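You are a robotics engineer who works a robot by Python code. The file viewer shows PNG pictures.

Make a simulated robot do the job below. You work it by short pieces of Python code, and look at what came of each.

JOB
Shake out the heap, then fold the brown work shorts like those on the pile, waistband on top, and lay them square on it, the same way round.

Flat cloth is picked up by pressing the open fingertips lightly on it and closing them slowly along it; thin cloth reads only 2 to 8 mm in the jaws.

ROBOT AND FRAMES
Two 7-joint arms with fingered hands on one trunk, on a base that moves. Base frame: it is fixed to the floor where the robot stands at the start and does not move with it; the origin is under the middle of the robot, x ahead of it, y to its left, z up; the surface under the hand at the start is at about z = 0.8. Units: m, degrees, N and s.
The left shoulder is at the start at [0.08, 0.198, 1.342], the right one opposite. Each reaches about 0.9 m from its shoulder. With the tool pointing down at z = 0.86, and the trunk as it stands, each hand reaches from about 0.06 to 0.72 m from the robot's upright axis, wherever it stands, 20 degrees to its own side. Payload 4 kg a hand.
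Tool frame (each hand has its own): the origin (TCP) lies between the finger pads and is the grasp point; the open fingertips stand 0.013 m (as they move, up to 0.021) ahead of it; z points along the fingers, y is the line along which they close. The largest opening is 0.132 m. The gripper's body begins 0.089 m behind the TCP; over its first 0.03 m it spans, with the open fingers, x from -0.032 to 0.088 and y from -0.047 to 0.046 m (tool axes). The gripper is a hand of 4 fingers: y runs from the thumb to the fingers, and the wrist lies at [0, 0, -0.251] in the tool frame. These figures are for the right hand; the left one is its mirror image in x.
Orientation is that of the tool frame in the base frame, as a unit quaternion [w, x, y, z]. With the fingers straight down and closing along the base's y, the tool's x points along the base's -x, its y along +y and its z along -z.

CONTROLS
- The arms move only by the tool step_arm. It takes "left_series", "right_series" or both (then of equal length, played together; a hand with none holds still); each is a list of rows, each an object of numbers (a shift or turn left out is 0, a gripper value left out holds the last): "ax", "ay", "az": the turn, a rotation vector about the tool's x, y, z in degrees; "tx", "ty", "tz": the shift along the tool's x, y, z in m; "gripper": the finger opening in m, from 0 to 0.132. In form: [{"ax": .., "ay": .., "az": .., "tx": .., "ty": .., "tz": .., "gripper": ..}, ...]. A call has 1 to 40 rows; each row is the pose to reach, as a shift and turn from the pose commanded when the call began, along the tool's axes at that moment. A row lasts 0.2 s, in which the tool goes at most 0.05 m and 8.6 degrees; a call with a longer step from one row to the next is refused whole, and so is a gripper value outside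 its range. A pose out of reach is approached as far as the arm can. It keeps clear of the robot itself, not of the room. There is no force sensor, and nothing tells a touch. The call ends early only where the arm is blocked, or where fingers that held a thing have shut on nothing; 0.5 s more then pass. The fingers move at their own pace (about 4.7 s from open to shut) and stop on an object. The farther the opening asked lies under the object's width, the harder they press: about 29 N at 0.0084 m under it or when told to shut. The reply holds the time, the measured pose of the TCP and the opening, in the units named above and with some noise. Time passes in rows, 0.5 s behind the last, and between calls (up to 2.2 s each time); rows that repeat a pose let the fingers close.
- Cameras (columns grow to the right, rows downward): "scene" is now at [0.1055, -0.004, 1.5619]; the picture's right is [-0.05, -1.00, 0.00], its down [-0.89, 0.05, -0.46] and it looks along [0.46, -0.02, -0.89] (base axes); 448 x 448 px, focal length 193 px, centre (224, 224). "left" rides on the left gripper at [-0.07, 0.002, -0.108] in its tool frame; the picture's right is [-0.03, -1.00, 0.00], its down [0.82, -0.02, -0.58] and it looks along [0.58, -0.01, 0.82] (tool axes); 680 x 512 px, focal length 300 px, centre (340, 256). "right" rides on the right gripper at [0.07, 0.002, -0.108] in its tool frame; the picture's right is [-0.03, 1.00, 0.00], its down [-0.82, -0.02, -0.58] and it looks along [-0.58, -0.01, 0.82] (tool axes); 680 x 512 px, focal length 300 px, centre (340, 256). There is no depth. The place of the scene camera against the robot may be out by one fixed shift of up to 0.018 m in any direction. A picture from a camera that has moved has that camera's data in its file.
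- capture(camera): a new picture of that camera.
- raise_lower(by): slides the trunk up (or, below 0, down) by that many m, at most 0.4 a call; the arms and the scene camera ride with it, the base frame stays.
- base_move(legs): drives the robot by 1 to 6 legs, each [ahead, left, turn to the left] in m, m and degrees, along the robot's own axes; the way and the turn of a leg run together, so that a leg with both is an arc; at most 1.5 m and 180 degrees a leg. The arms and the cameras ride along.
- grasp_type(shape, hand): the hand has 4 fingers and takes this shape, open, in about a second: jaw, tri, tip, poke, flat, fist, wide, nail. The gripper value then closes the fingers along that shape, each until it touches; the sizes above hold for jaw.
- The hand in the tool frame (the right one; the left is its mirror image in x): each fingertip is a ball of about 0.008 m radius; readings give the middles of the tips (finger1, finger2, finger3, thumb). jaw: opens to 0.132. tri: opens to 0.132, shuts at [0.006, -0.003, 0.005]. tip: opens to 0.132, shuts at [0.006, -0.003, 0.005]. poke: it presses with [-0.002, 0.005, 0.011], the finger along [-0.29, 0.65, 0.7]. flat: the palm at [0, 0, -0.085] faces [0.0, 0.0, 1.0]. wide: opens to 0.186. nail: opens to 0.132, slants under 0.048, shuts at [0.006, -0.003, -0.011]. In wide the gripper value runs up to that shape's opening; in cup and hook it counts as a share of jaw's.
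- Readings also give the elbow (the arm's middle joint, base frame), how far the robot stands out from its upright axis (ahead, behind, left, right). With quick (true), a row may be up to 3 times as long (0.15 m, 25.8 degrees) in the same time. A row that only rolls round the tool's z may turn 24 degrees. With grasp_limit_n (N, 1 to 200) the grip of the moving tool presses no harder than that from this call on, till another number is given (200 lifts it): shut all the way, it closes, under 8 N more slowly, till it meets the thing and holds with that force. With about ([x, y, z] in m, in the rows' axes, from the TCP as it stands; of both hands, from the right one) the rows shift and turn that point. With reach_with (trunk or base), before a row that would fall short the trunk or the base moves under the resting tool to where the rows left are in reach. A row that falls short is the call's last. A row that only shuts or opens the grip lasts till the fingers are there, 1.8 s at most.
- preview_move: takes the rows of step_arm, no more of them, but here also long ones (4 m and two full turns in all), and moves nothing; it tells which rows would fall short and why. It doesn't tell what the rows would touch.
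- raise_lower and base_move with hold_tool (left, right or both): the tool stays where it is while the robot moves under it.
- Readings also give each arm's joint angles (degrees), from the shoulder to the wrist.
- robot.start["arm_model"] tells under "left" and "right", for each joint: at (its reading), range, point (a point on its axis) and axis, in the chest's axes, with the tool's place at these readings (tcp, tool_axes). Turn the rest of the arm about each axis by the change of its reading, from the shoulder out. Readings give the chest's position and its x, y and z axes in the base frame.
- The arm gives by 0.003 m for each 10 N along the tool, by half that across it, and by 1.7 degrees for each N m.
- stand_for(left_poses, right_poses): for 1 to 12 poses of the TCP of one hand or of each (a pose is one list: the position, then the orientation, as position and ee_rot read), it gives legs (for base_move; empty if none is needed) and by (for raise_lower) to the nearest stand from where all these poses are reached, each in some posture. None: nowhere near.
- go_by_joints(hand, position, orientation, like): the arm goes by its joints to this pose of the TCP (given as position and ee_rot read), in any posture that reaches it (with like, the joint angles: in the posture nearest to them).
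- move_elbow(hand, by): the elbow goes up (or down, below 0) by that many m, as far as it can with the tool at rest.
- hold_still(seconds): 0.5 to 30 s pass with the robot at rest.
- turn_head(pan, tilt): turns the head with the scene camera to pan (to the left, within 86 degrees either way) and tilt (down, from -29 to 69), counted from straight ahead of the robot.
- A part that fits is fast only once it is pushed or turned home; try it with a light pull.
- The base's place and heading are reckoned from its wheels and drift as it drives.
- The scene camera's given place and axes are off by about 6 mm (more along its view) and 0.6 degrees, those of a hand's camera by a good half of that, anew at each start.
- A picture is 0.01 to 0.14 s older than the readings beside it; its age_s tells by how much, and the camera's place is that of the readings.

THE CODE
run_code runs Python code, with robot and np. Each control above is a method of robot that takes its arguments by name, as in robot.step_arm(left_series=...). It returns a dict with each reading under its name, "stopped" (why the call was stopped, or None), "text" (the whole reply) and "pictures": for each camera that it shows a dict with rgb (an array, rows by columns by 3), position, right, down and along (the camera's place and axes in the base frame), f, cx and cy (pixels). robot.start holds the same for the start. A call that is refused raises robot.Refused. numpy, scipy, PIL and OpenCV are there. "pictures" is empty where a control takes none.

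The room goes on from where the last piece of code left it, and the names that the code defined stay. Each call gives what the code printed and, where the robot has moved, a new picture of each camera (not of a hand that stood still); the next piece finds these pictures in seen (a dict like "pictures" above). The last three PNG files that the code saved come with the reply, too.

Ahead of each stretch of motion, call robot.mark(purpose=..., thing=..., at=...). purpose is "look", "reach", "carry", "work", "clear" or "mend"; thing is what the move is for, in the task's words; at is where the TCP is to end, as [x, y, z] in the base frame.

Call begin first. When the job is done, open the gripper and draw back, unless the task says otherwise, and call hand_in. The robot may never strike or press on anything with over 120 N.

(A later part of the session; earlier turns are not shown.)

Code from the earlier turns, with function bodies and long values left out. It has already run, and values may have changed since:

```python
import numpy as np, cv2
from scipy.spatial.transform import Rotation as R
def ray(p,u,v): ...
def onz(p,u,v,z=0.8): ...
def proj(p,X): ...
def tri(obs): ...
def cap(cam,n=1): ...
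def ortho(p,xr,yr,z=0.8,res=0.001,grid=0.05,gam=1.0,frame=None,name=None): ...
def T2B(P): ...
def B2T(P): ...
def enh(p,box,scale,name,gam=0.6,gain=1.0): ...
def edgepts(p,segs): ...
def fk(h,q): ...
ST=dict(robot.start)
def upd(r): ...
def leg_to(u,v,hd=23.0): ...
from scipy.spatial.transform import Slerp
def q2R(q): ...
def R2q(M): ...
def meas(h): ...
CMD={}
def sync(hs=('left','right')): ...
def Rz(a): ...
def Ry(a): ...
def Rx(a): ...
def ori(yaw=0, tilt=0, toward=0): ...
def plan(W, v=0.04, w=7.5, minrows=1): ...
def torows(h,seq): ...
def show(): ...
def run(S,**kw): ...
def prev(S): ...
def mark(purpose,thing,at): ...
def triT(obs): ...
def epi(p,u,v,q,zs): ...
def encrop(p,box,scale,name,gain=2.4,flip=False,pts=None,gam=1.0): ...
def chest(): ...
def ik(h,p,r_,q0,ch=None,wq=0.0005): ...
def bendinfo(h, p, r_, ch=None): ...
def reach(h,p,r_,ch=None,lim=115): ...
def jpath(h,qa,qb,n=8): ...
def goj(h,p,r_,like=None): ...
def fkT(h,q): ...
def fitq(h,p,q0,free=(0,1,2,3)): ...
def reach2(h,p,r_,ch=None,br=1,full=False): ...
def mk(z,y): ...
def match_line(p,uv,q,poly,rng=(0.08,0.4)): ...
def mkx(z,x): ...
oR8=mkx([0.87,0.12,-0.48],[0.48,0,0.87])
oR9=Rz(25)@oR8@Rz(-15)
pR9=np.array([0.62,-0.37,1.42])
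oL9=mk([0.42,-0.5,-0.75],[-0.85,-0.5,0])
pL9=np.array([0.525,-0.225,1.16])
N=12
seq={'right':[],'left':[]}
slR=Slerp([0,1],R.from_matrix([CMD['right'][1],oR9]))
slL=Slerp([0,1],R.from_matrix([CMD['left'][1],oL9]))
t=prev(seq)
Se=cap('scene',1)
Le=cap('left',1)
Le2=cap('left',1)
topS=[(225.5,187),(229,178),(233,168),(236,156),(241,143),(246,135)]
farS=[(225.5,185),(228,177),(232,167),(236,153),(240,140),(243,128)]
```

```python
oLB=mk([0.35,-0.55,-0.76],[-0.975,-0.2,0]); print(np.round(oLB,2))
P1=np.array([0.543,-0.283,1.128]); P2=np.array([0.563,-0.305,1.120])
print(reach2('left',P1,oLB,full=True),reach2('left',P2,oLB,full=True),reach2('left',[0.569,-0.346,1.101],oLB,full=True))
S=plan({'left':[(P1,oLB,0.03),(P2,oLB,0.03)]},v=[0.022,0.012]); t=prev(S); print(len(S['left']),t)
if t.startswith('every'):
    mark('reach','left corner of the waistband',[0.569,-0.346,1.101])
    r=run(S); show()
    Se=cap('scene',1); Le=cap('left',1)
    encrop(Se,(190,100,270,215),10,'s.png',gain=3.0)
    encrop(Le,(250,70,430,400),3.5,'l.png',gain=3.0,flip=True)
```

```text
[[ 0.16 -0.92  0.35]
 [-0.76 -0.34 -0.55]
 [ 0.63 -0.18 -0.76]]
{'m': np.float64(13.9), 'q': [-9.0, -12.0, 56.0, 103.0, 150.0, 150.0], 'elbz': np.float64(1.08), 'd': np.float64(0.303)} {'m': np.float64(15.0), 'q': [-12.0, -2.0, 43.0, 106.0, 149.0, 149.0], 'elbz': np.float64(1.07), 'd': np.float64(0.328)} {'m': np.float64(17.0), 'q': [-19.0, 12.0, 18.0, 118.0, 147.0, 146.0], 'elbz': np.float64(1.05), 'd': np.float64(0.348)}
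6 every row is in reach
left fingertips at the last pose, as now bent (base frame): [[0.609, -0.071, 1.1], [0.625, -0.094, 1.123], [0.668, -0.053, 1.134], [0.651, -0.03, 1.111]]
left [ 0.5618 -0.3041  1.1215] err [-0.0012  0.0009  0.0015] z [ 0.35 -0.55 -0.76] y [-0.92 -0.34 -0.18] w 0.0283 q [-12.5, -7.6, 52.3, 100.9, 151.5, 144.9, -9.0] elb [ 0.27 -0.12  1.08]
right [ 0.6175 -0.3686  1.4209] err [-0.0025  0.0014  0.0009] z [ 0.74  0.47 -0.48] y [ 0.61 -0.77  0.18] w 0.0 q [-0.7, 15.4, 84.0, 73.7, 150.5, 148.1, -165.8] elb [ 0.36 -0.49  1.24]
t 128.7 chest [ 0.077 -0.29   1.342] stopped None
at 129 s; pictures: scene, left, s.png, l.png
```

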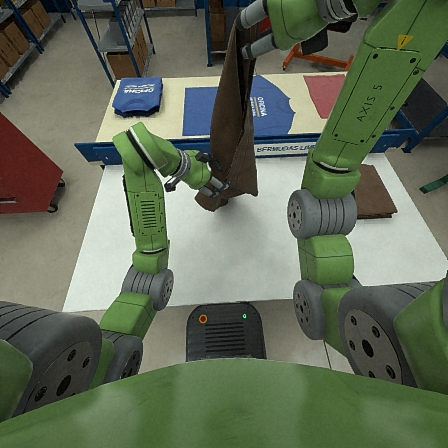

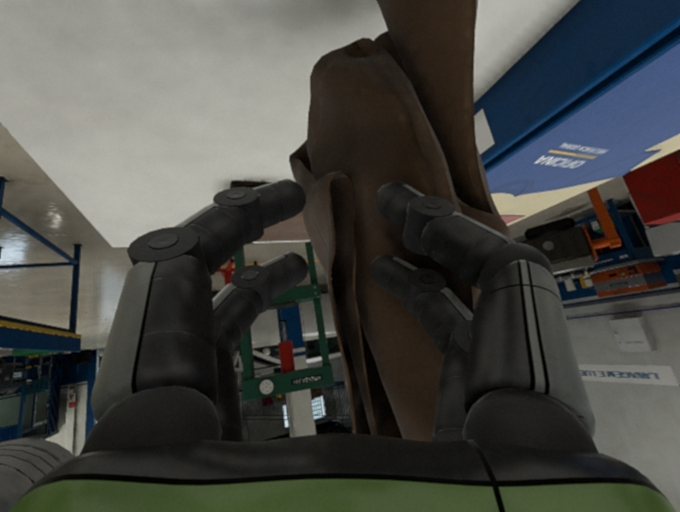

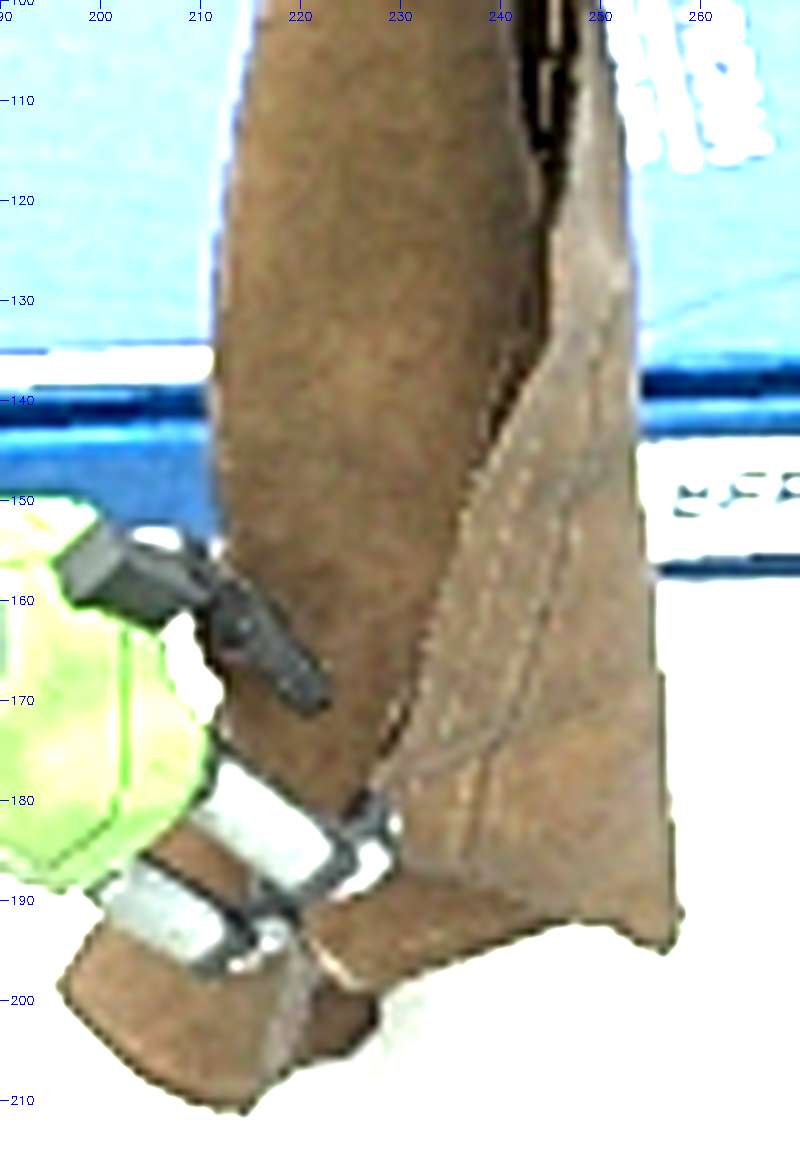

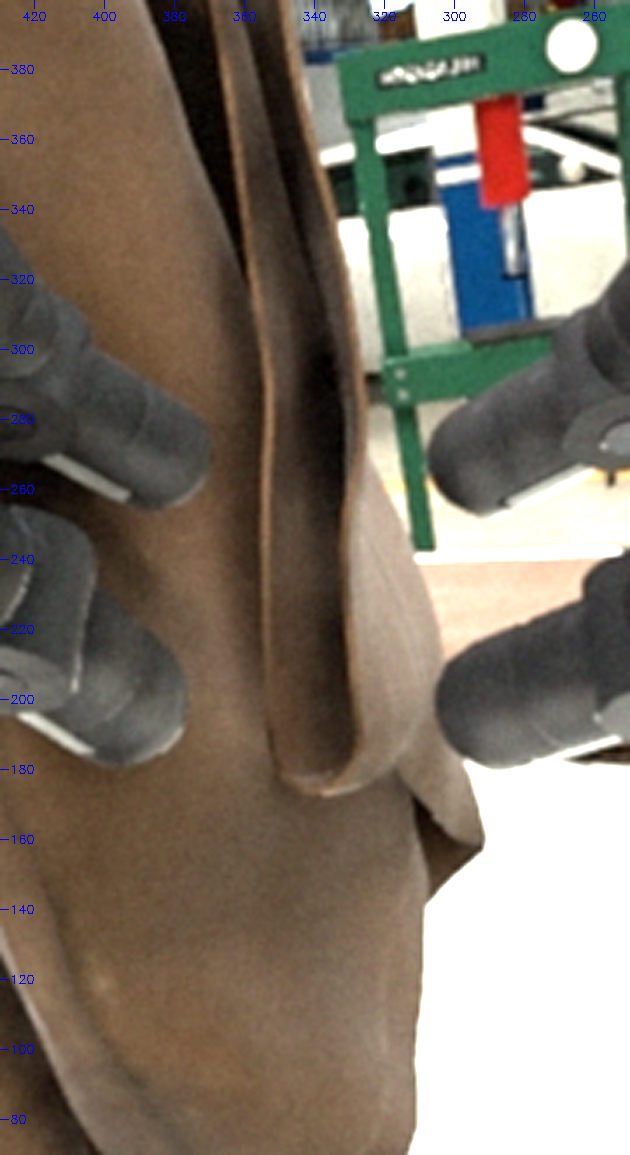

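```python
print(proj(Le,T2B([[0.565,-0.33,1.107],[0.562,-0.323,1.078],[0.5723,-0.3664,1.058]])))
P3=np.array([0.569,-0.343,1.101])
S=plan({'left':[(P3,oLB,0.03)]},v=0.012); t=prev(S); print(len(S['left']),t)
if t.startswith('every'):
    mark('reach','left corner of the waistband',P3)
    r=run(S); show()
    Le=cap('left',1)
    encrop(Le,(250,70,430,400),3.5,'l.png',gain=3.0,flip=True)
```

```text
[[326.10147142 231.89751004]
 [316.40813948 175.15282556]
 [308.11073669 184.36603955]]
4 every row is in reach
left fingertips at the last pose, as now bent (base frame): [[0.634, -0.098, 1.083], [0.65, -0.122, 1.105], [0.683, -0.091, 1.114], [0.667, -0.068, 1.09]]
left [ 0.5679 -0.3418  1.1016] err [-0.0011  0.0012  0.0006] z [ 0.35 -0.55 -0.76] y [-0.92 -0.34 -0.18] w 0.0283 q [-18.4, -4.5, 46.2, 100.8, 153.8, 136.1, -0.7] elb [ 0.27 -0.13  1.07]
right [ 0.6175 -0.3688  1.4209] err [-0.0025  0.0012  0.0009] z [ 0.74  0.47 -0.48] y [ 0.61 -0.77  0.17] w 0.0 q [-0.7, 15.5, 84.0, 73.7, 150.6, 148.1, -165.8] elb [ 0.36 -0.49  1.24]
t 132.8 chest [ 0.077 -0.29   1.342] stopped None
at 133 s; pictures: scene, left, l.png
```

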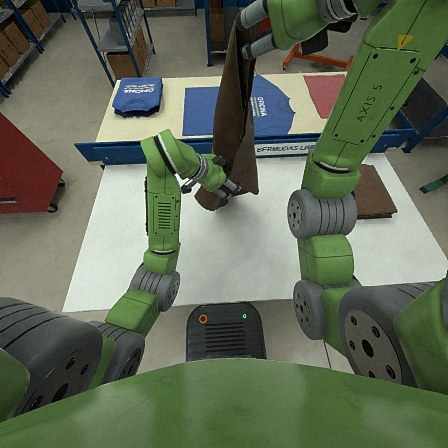

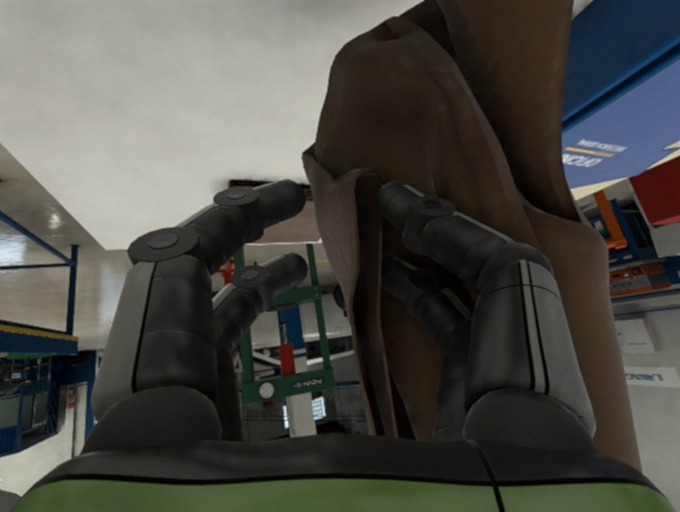

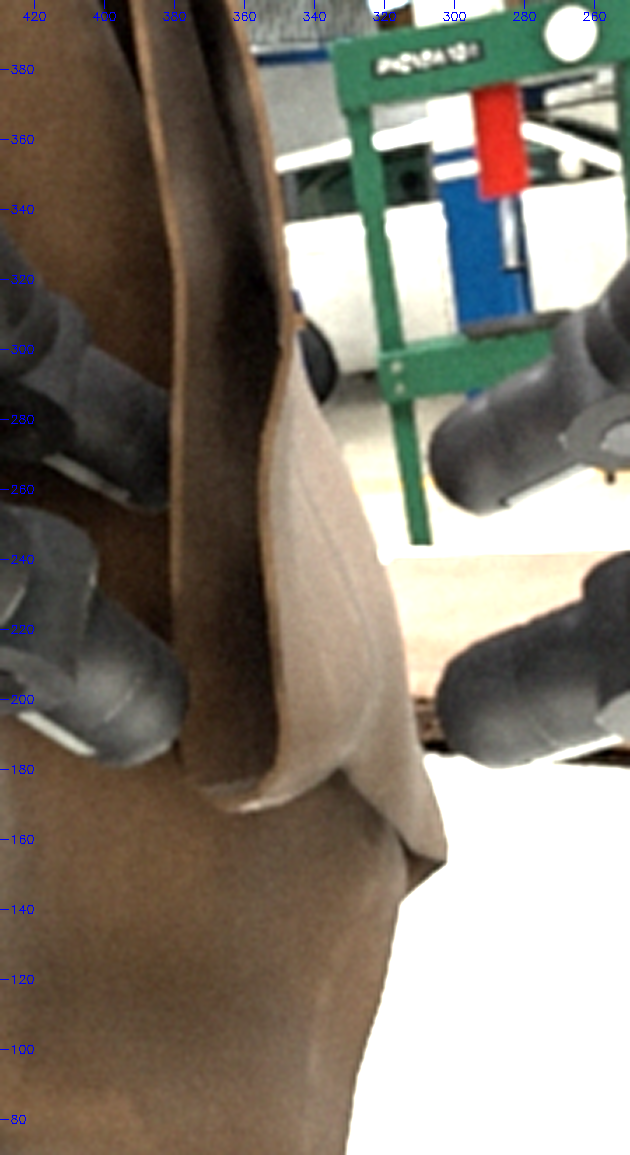

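```python
P4=P3+np.array([0.008,-0.015,-0.006])
S=plan({'left':[(P4,oLB,0.03)]},v=0.012)
mark('reach','left corner of the waistband',P4)
r=run(S); show()
Le=cap('left',1); Se=cap('scene',1)
encrop(Le,(250,70,430,400),3.5,'l.png',gain=3.0,flip=True)
encrop(Se,(200,130,280,215),10,'s.png',gain=3.0)
```

```text
left [ 0.5757 -0.3569  1.0959] err [-0.0013  0.0011  0.0009] z [ 0.35 -0.54 -0.76] y [-0.92 -0.34 -0.18] w 0.0283 q [-20.4, -2.3, 44.2, 99.1, 154.5, 133.0, 2.0] elb [ 0.28 -0.14  1.07]
right [ 0.6179 -0.3692  1.4207] err [-0.0021  0.0008  0.0007] z [ 0.74  0.47 -0.48] y [ 0.61 -0.77  0.17] w 0.0 q [-0.7, 15.4, 84.0, 73.7, 150.5, 148.1, -165.8] elb [ 0.36 -0.49  1.24]
t 134.1 chest [ 0.077 -0.291  1.342] stopped None
at 135 s; pictures: scene, left, l.png, s.png
```

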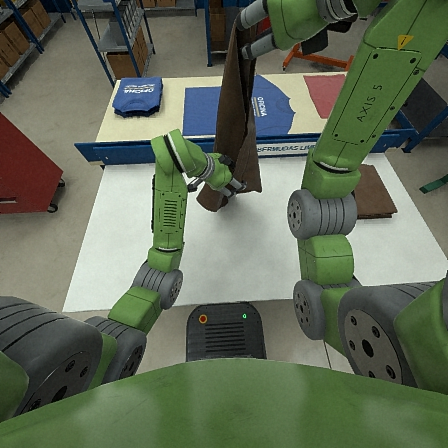

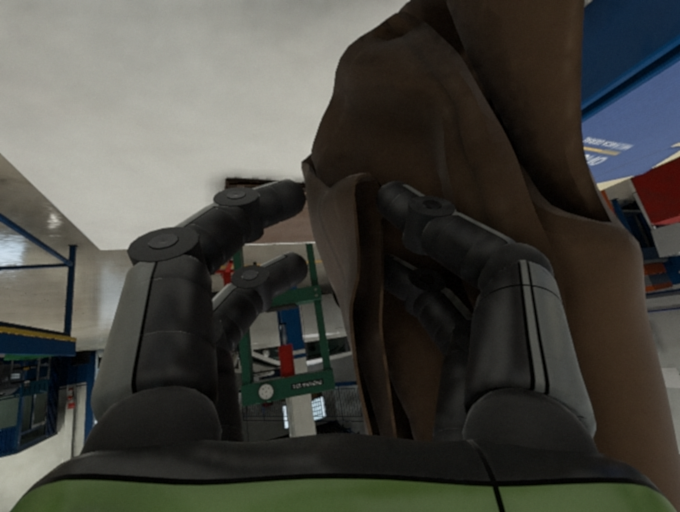

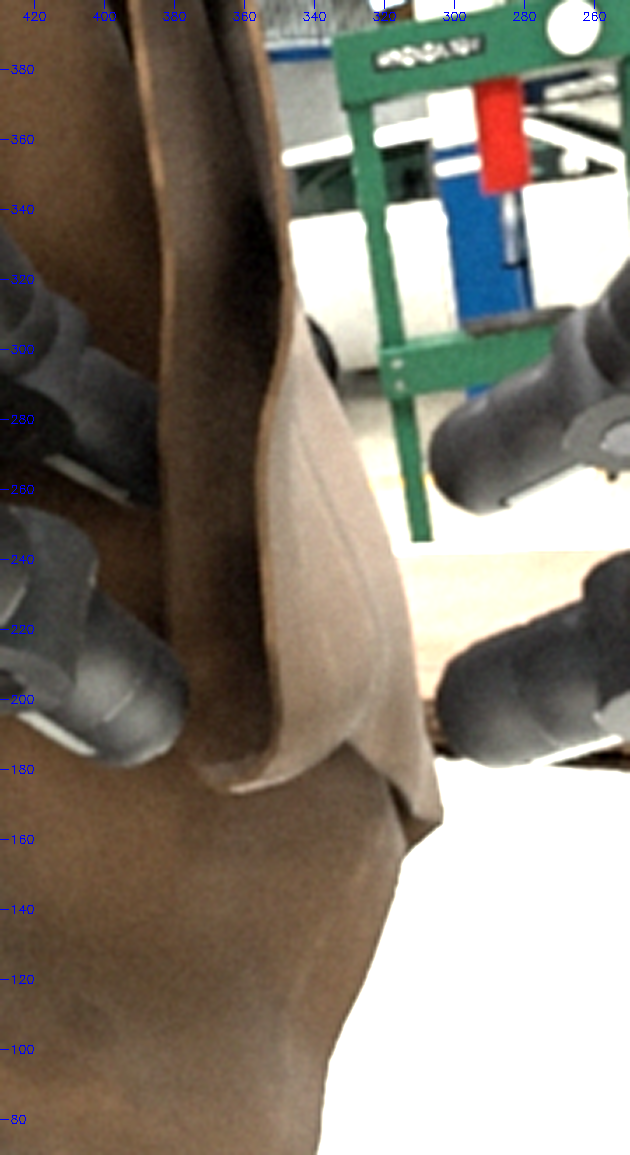

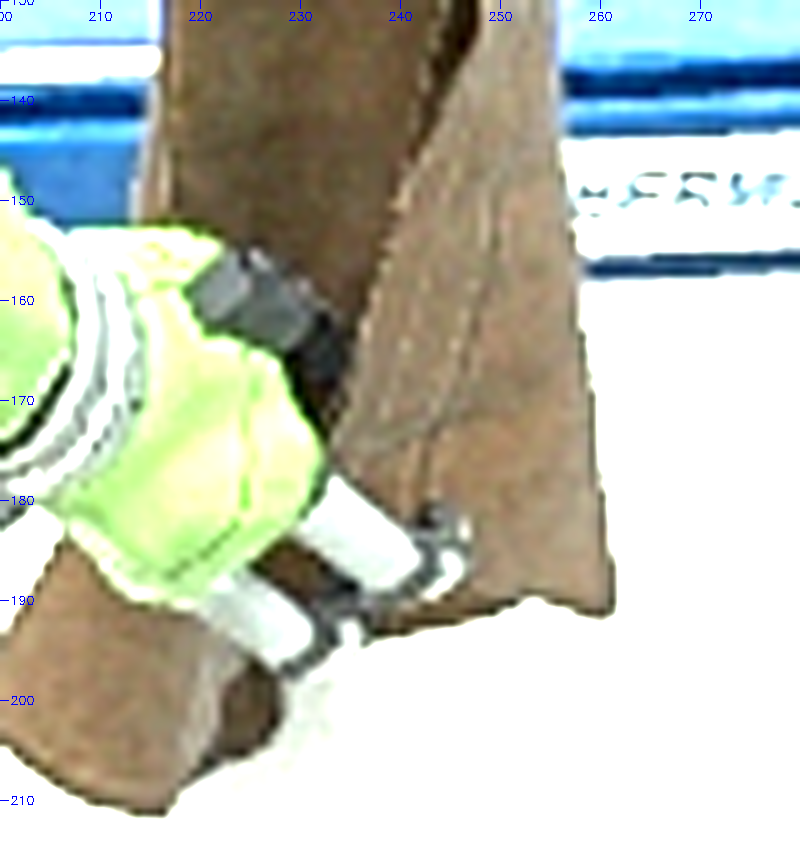

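```python
P5=P4+np.array([-0.019,-0.003,0.0])
S=plan({'left':[(P5,oLB,0.03)]},v=0.008)
mark('reach','left corner of the waistband',P5)
r=run(S); show()
Le=cap('left',1); Se=cap('scene',1)
encrop(Le,(250,70,430,400),3.5,'l.png',gain=3.0,flip=True)
encrop(Se,(200,130,280,215),10,'s.png',gain=3.0)
```

```text
left [ 0.5565 -0.3592  1.096 ] err [-0.0015  0.0018  0.001 ] z [ 0.35 -0.55 -0.76] y [-0.92 -0.34 -0.18] w 0.0283 q [-21.9, -5.4, 45.1, 102.4, 153.1, 133.8, 2.7] elb [ 0.27 -0.14  1.07]
right [ 0.6175 -0.3689  1.4209] err [-0.0025  0.0011  0.0009] z [ 0.74  0.47 -0.48] y [ 0.61 -0.77  0.17] w 0.0 q [-0.7, 15.5, 84.0, 73.7, 150.6, 148.0, -165.8] elb [ 0.36 -0.49  1.24]
t 135.8 chest [ 0.076 -0.29   1.342] stopped None
at 136 s; pictures: scene, left, l.png, s.png
```

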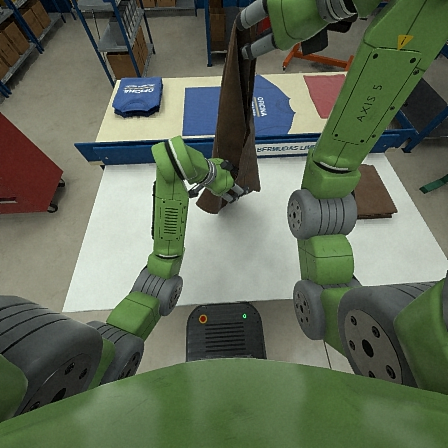

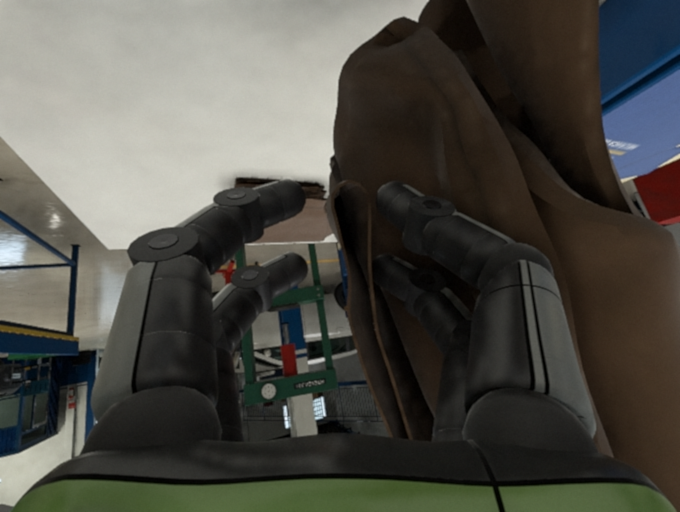

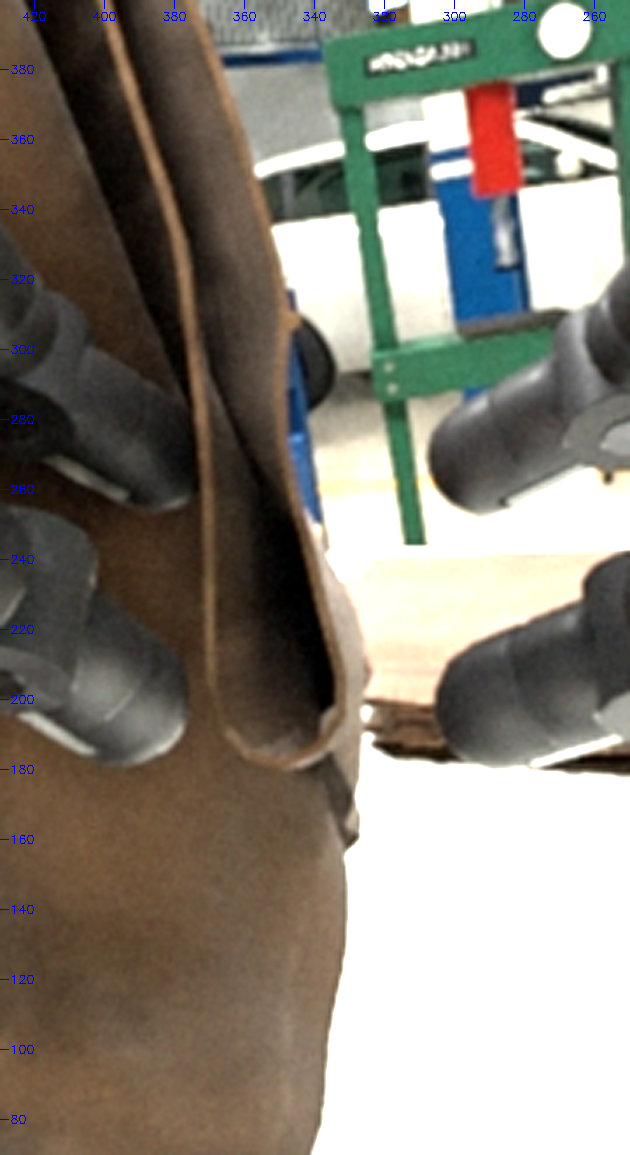

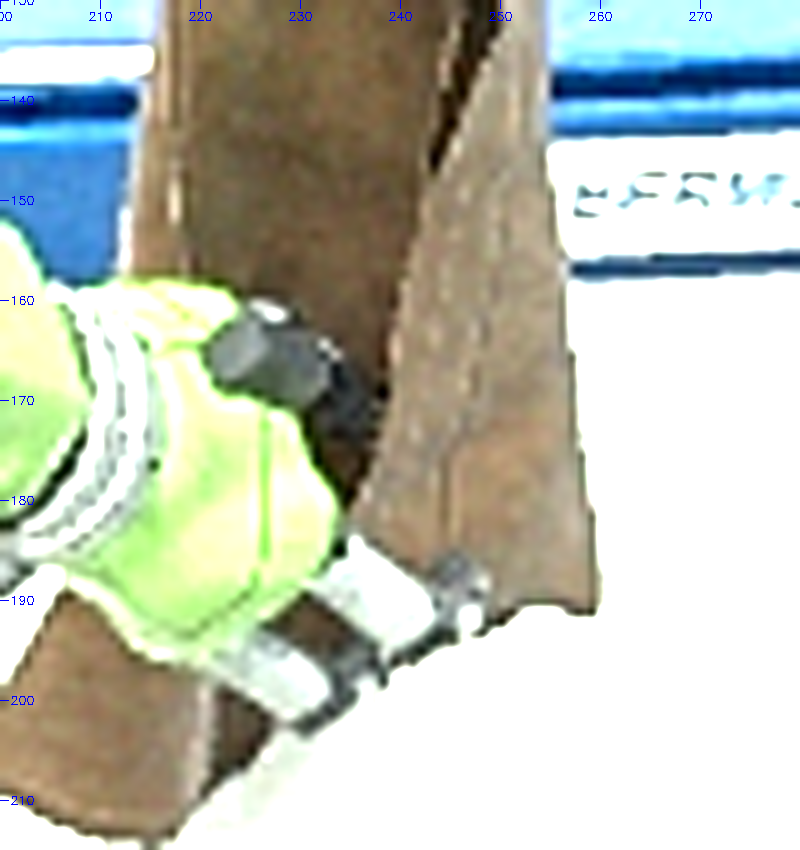

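```python
pm,om=meas('left')
for t_ in ST['left_fingertips']: print('tip',t_,np.round(proj(Se,T2B(pm+om@np.array(t_))),1),np.round(proj(Le,T2B(pm+om@np.array(t_))),1))
topS=[(233,188),(235.5,181),(238,173),(240,160),(243,149)]
for uv in [(333,200),(340,240),(349,280),(348,310),(358,355)]:
    X,e=match_line(Le,uv,Se,topS,rng=(0.07,0.3)); print(uv,X,e,np.round(om.T@(X-pm),3))
```

```text
tip [-0.0183, 0.0227, 0.005] [236.5 193.3] [288.2 195.1]
tip [0.0175, 0.0223, 0.005] [245.8 186.7] [294.8 265.7]
tip [0.0182, -0.0223, 0.005] [239.7 174.4] [388.7 268.7]
tip [-0.0186, -0.0219, 0.0055] [230.6 181.4] [398.2 196.4]
(333, 200) [ 0.5492 -0.3459  1.0835] 0.2 [-0.019  0.004 -0.   ]
(340, 240) [ 0.5506 -0.3491  1.099 ] 0.0 [-0.007  0.001 -0.01 ]
(349, 280) [ 0.553  -0.3528  1.1142] 0.0 [ 0.006 -0.002 -0.019]
(348, 310) [ 0.5509 -0.3539  1.1255] 0.0 [ 0.013 -0.002 -0.027]
(358, 355) [ 0.5533 -0.3572  1.1423] 0.0 [ 0.027 -0.006 -0.037]
at 136 s; pictures: none, as the robot has not moved
```

```python
P6=P5+np.array([-0.002,-0.004,-0.003])
r=run({'left':[(P6,oLB,0.0)]+[(P6,oLB,0.0)]*3}); show(); print(ST['left_fingertips'])
Le=cap('left',1)
encrop(Le,(250,70,430,400),3.5,'l.png',gain=3.0,flip=True)
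```

```text
left [ 0.5548 -0.3636  1.0932] err [-0.0012  0.0014  0.0012] z [ 0.35 -0.55 -0.76] y [-0.92 -0.34 -0.18] w 0.0 q [-22.7, -5.4, 44.6, 102.5, 153.2, 133.0, 3.7] elb [ 0.26 -0.14  1.07]
right [ 0.6175 -0.3689  1.4208] err [-0.0025  0.0011  0.0008] z [ 0.74  0.47 -0.48] y [ 0.61 -0.77  0.17] w 0.0 q [-0.7, 15.5, 84.0, 73.7, 150.6, 148.1, -165.8] elb [ 0.36 -0.49  1.24]
t 140.0 chest [ 0.077 -0.291  1.342] stopped None
[[-0.018, 0.0121, 0.0068], [0.0184, 0.0105, 0.0063], [0.0184, -0.0091, 0.0057], [-0.0185, -0.0057, 0.0065]]
at 140 s; pictures: scene, left, l.png
```

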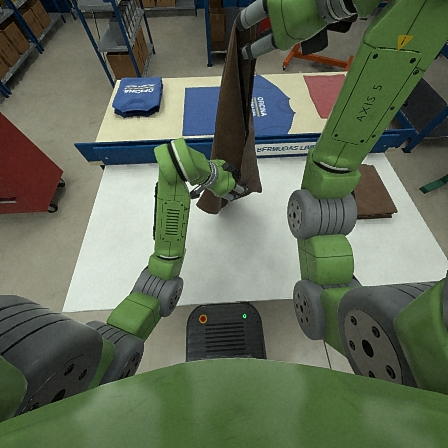

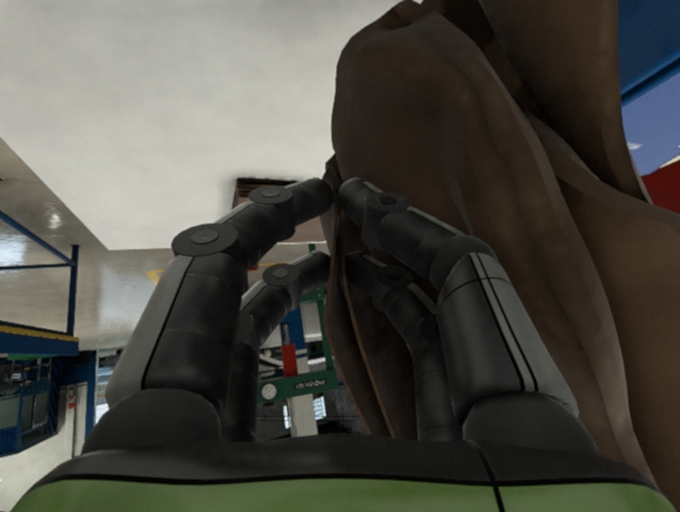

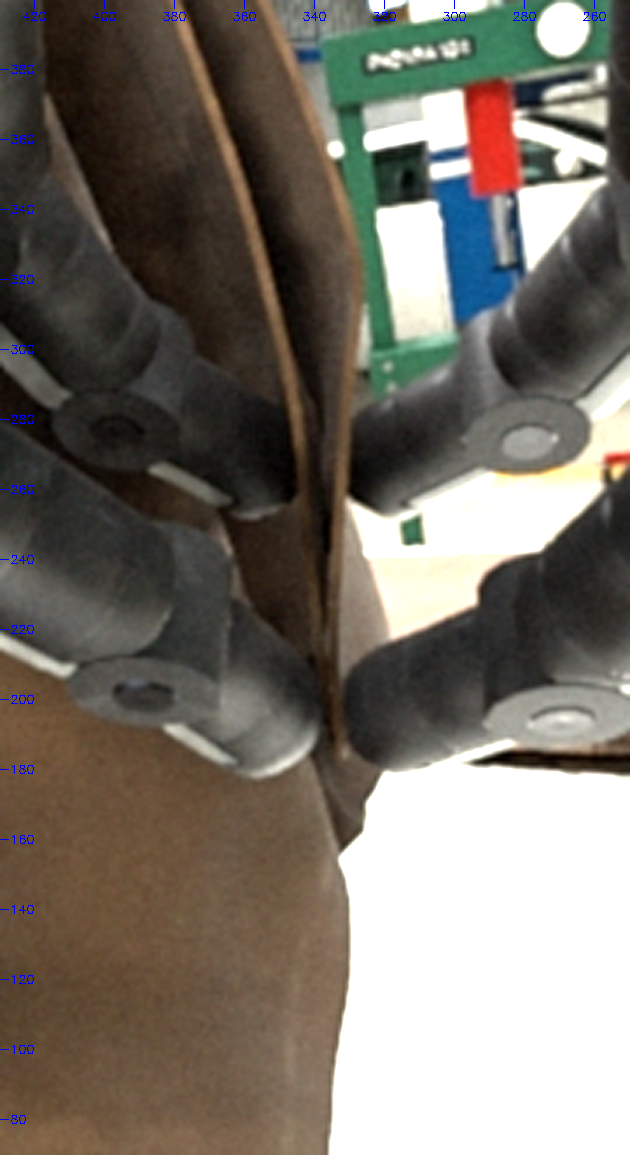

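```python
def inner(h,p,o): return p+o@np.array([0.018 if h=='left' else -0.018,0,0.006])
d0=np.linalg.norm(inner('left',*CMD['left'])-inner('right',*CMD['right'])); print(d0)
def hang_ori(h,tilt,skew):
    dn=np.array([np.sin(np.radians(tilt)),0,-np.cos(np.radians(tilt))]); s=np.radians(skew)
    return mkx(dn*np.cos(s)+np.array([0,1,0])*np.sin(s),np.array([0,-1,0])*np.cos(s)+dn*np.sin(s))
oLh=hang_ori('left',58,22); oRh=hang_ori('right',58,12)
vc=-0.28; half=0.166
pLh=np.array([0.67,vc+half,1.39]); pRh=np.array([0.67,vc-half,1.39])
print(reach2('left',pLh,oLh,full=True),reach2('right',pRh,oRh,full=True))
N=18; seq={'left':[],'right':[]}
slR=Slerp([0,1],R.from_matrix([CMD['right'][1],oRh])); slL=Slerp([0,1],R.from_matrix([CMD['left'][1],oLh]))
iR0=inner('right',*CMD['right']); iL0=inner('left',*CMD['left']); iR1=inner('right',pRh,oRh); iL1=inner('left',pLh,oLh)
a0=(iL0-iR0); a1=(iL1-iR1); d1=np.linalg.norm(a1); print(d1)
for i in range(1,N+1):
    s=i/N; e=0.5*s+0.5*s*s*(3-2*s)
    iR=iR0+(iR1-iR0)*e; dirn=a0/d0*(1-e)+a1/d1*e; dirn/=np.linalg.norm(dirn)
    iL=iR+dirn*(d0*(1-e)+d1*e-0.02*np.sin(np.pi*e))
    oR_=slR(e).as_matrix(); oL_=slL(e).as_matrix()
    seq['right'].append((iR-oR_@np.array([-0.018,0,0.006]),oR_,None)); seq['left'].append((iL-oL_@np.array([0.018,0,0.006]),oL_,None))
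print([round(reach2('left',p,o)) for p,o,_ in seq['left']],[round(reach2('right',p,o)) for p,o,_ in seq['right']])
t=prev(seq); print(t)
if t.startswith('every'):
    mark('work','spread the brown work shorts to shake them out',pLh)
    r=run(seq); show()
```

```text
0.30857145990553825
{'m': np.float64(23.5), 'q': [-19.0, 21.0, 71.0, 74.0, 85.0, 141.0], 'elbz': np.float64(1.23), 'd': np.float64(0.376)} {'m': np.float64(19.6), 'q': [1.0, 18.0, 75.0, 77.0, 137.0, 144.0], 'elbz': np.float64(1.23), 'd': np.float64(0.356)}
0.2988776073766339
[20, 21, 23, 25, 27, 25, 22, 19, 16, 13, 12, 12, 12, 14, 16, 19, 22, 23] [14, 14, 15, 15, 15, 16, 16, 17, 18, 19, 20, 21, 22, 21, 21, 20, 20, 20]
every row is in reach
left fingertips at the last pose, as now bent (base frame): [[0.646, 0.173, 1.383], [0.67, 0.146, 1.377], [0.678, 0.15, 1.39], [0.653, 0.177, 1.395]]
right fingertips at the last pose, as now bent (base frame): [[0.799, -0.161, 1.378], [0.779, -0.132, 1.383], [0.786, -0.128, 1.396], [0.803, -0.16, 1.391]]
left [ 0.6691 -0.1124  1.3915] err [-0.0009  0.0016  0.0015] z [ 0.79  0.37 -0.49] y [-0.53  0.   -0.85] w 0.0 q [-19.3, 14.7, 81.4, 66.6, 89.4, 135.0, -50.7] elb [ 0.35 -0.16  1.23]
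right [ 0.6681 -0.445   1.392 ] err [-0.0019  0.001   0.002 ] z [ 0.83  0.21 -0.52] y [-0.53 -0.01 -0.85] w 0.0 q [1.0, 23.2, 66.5, 84.0, 129.7, 153.6, -59.7] elb [ 0.39 -0.49  1.22]
t 146.9 chest [ 0.077 -0.291  1.343] stopped None
at 147 s; pictures: scene, right, left
```

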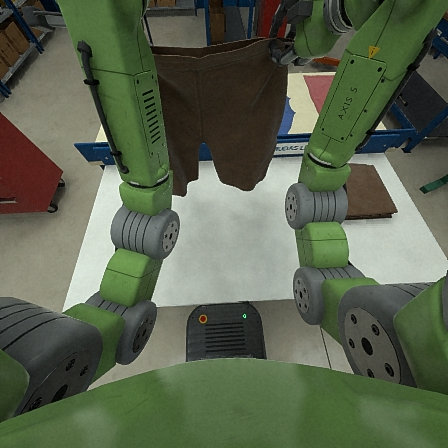

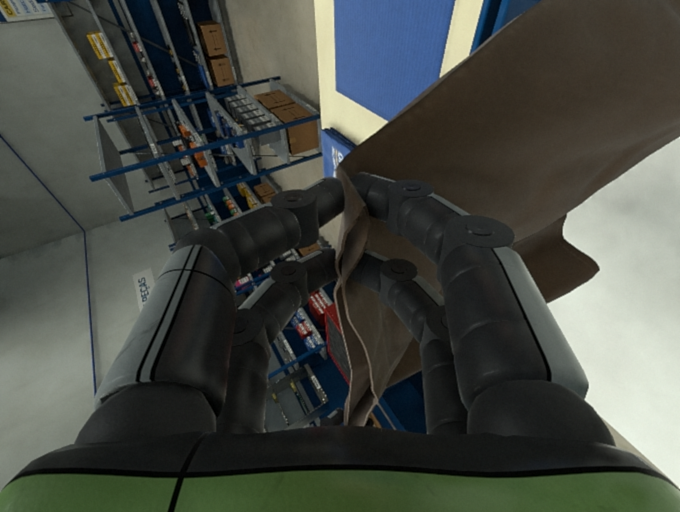

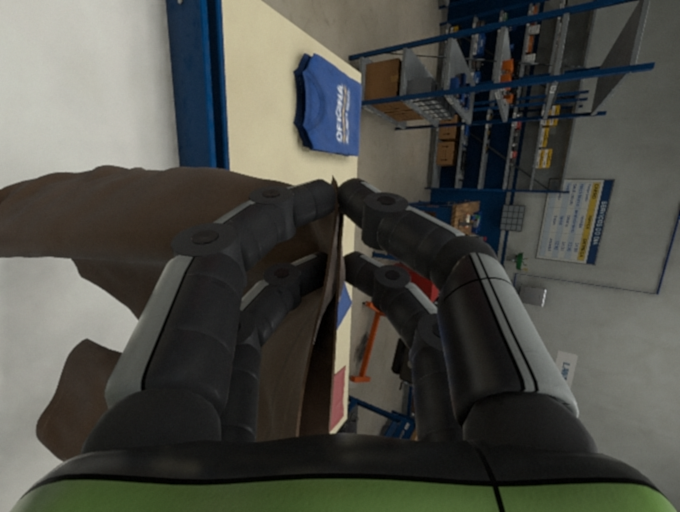

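```python
Sf=cap('scene',2); encrop(Sf,(140,20,310,210),6.5,'s.png',gain=3.4)
Lf=cap('left',1); Rf=cap('right',1); encrop(Lf,(0,140,400,480),3,'l.png',gain=3.0); encrop(Rf,(300,0,680,440),2.6,'r.png',gain=3.0)
```

```text
at 150 s; pictures: s.png, l.png, r.png
```

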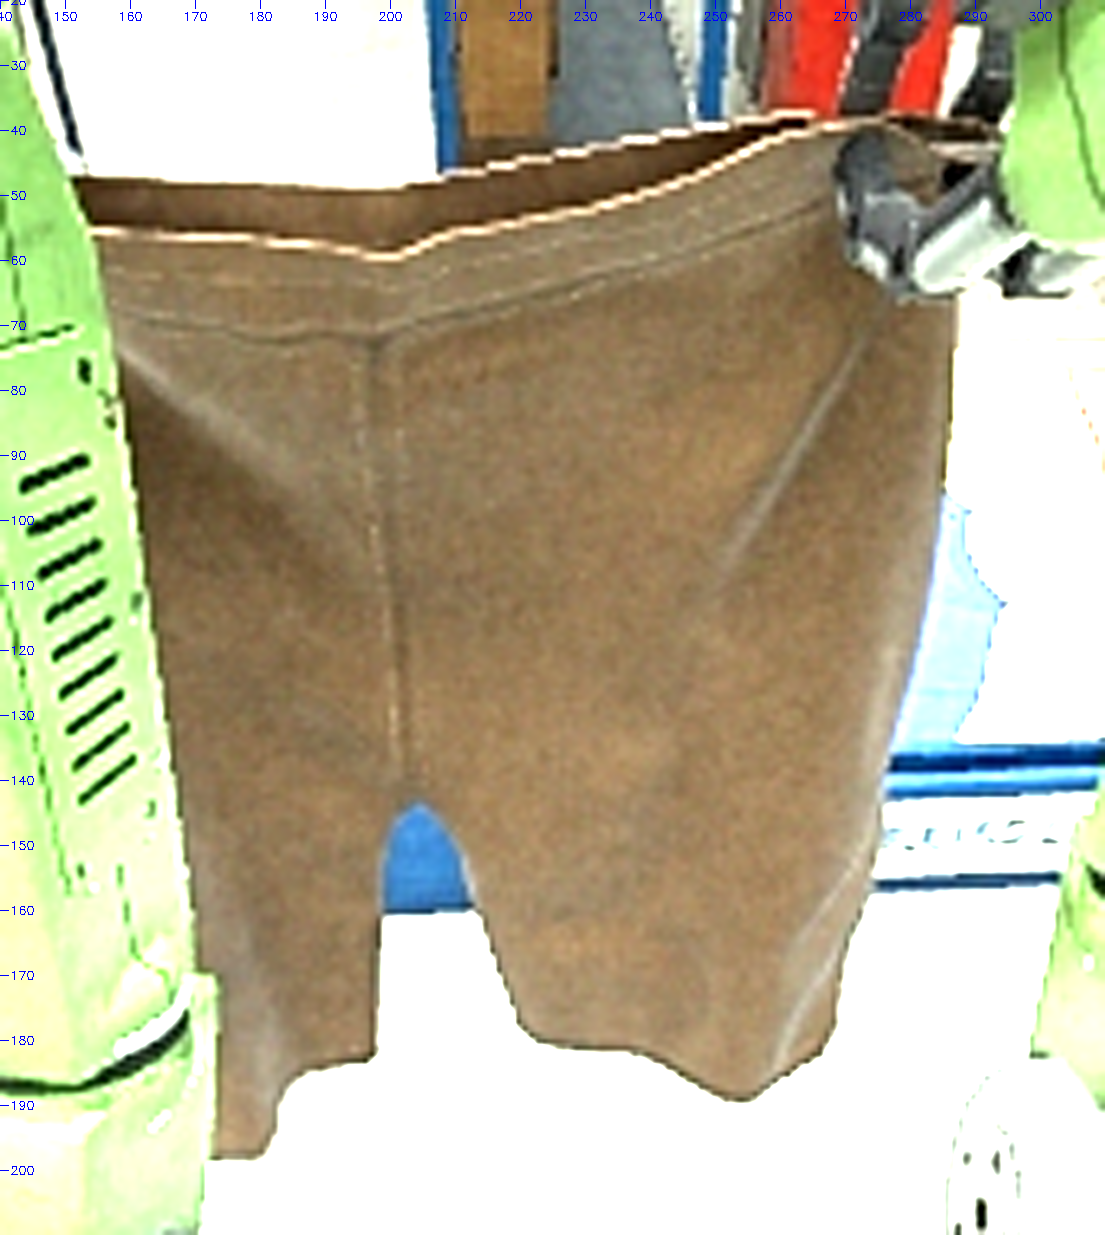

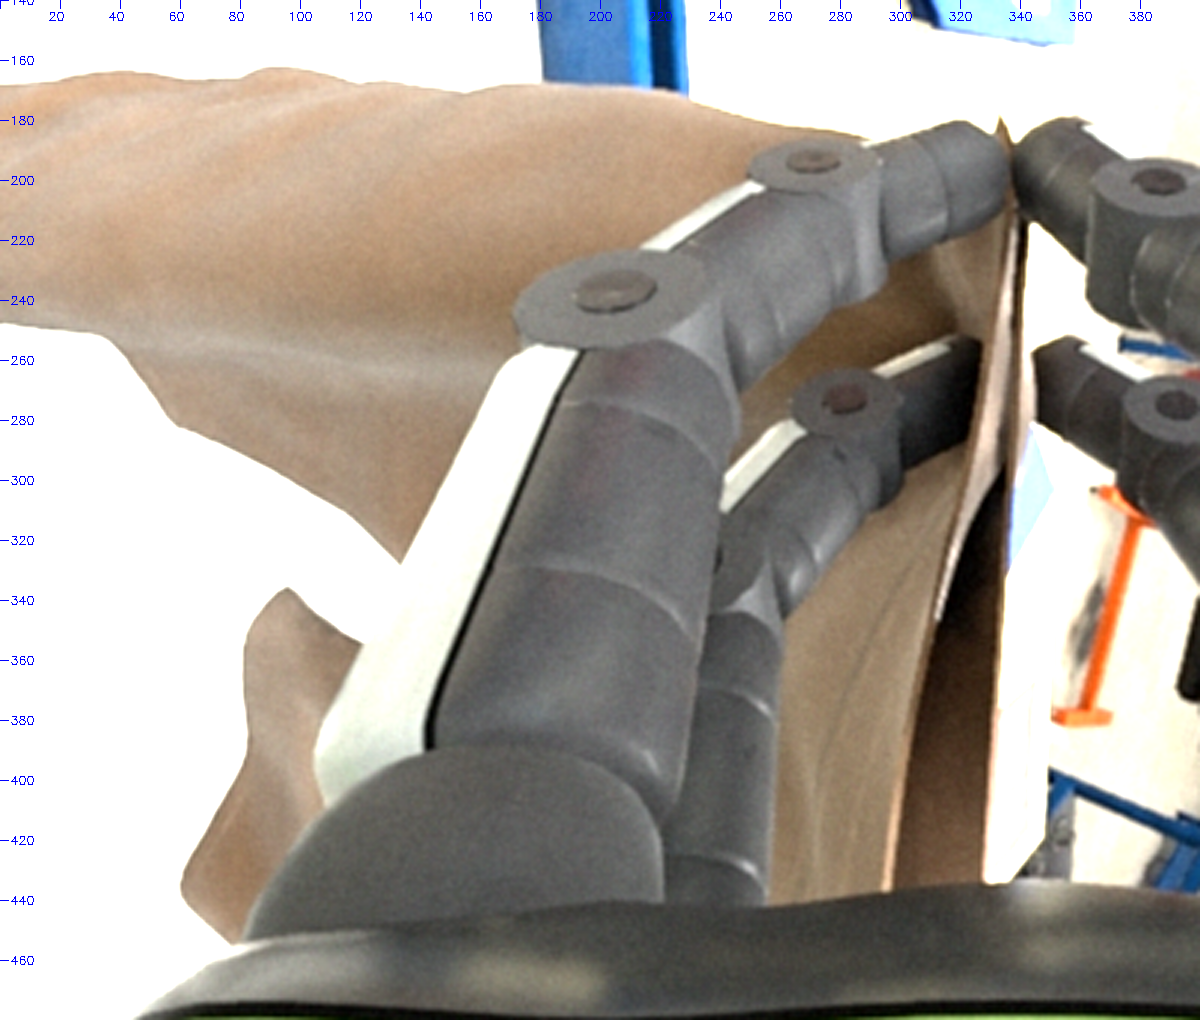

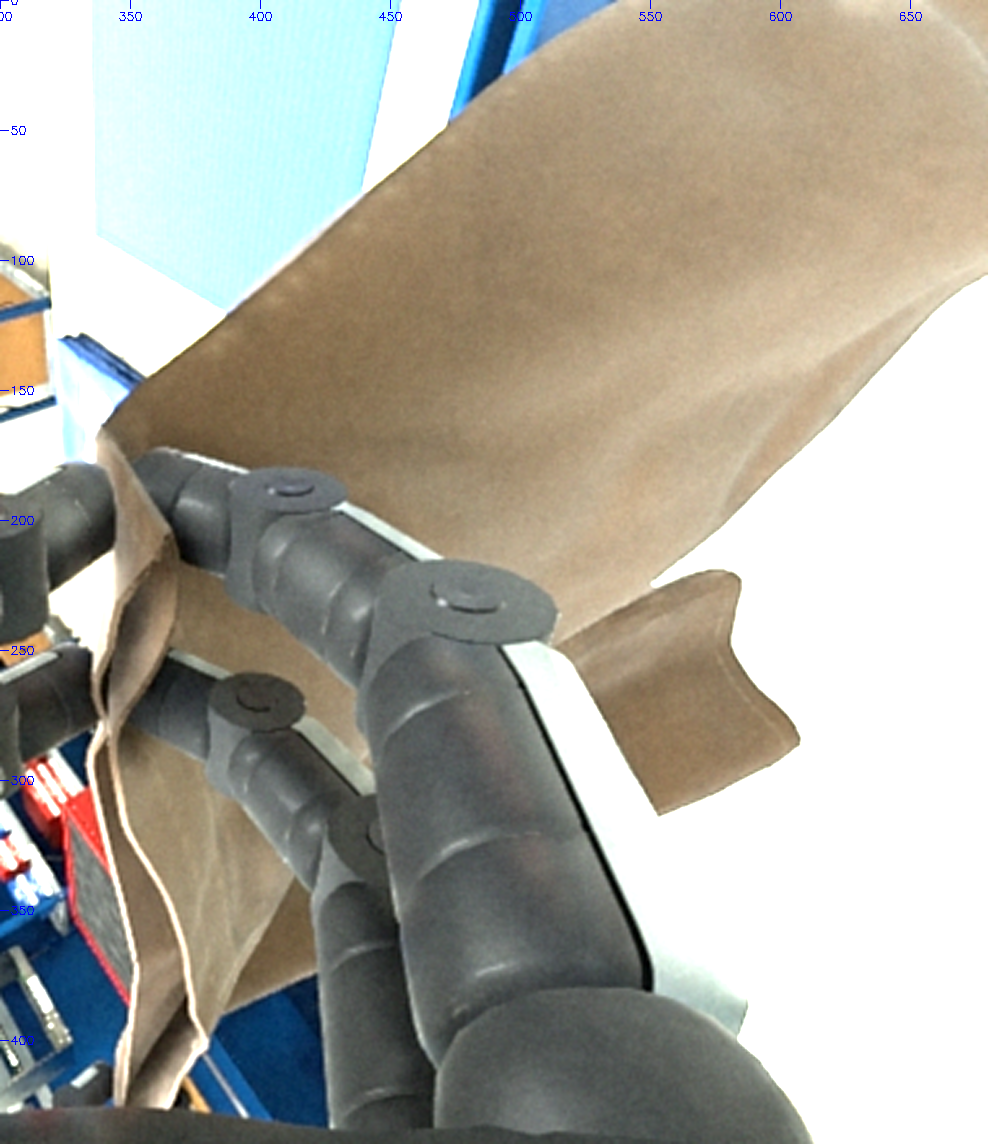

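```python
half=0.168
def both(u,z,tilt=58,v=None,hf=None,sk=(22,12),g=None):
    v=vc if v is None else v; hf=half if hf is None else hf
    return (np.array([u,v+hf,z]),hang_ori('left',tilt,sk[0]),g),(np.array([u,v-hf,z]),hang_ori('right',tilt,sk[1]),g)
def pairs(L): return {'left':[a for a,b in L],'right':[b for a,b in L]}
L=[both(0.70,1.45),both(0.655,1.36),both(0.70,1.45),both(0.655,1.36),both(0.70,1.45),both(0.675,1.39),both(0.675,1.39)]
S=pairs(L); t=prev(S); print(t)
if t.startswith('every'):
    mark('work','shake out the brown work shorts',L[-1][0][0])
    r=run(S,quick=True); show()
```

```text
every row is in reach
left fingertips at the last pose, as now bent (base frame): [[0.65, 0.177, 1.384], [0.674, 0.151, 1.378], [0.682, 0.154, 1.39], [0.657, 0.181, 1.395]]
right fingertips at the last pose, as now bent (base frame): [[0.804, -0.161, 1.378], [0.784, -0.131, 1.383], [0.791, -0.128, 1.396], [0.808, -0.16, 1.391]]
left [ 0.6698 -0.1107  1.3921] err [-0.0052  0.0013  0.0021] z [ 0.79  0.37 -0.49] y [-0.52  0.   -0.85] w 0.0 q [-18.8, 14.9, 81.6, 65.3, 91.0, 133.6, -49.3] elb [ 0.35 -0.16  1.24]
right [ 0.6685 -0.446   1.3933] err [-0.0065  0.002   0.0033] z [ 0.83  0.21 -0.51] y [-0.52 -0.01 -0.85] w 0.0 q [1.2, 21.2, 70.0, 80.3, 134.3, 148.1, -55.8] elb [ 0.38 -0.5   1.23]
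t 155.2 chest [ 0.073 -0.29   1.343] stopped None
at 155 s; pictures: scene, right, left
```

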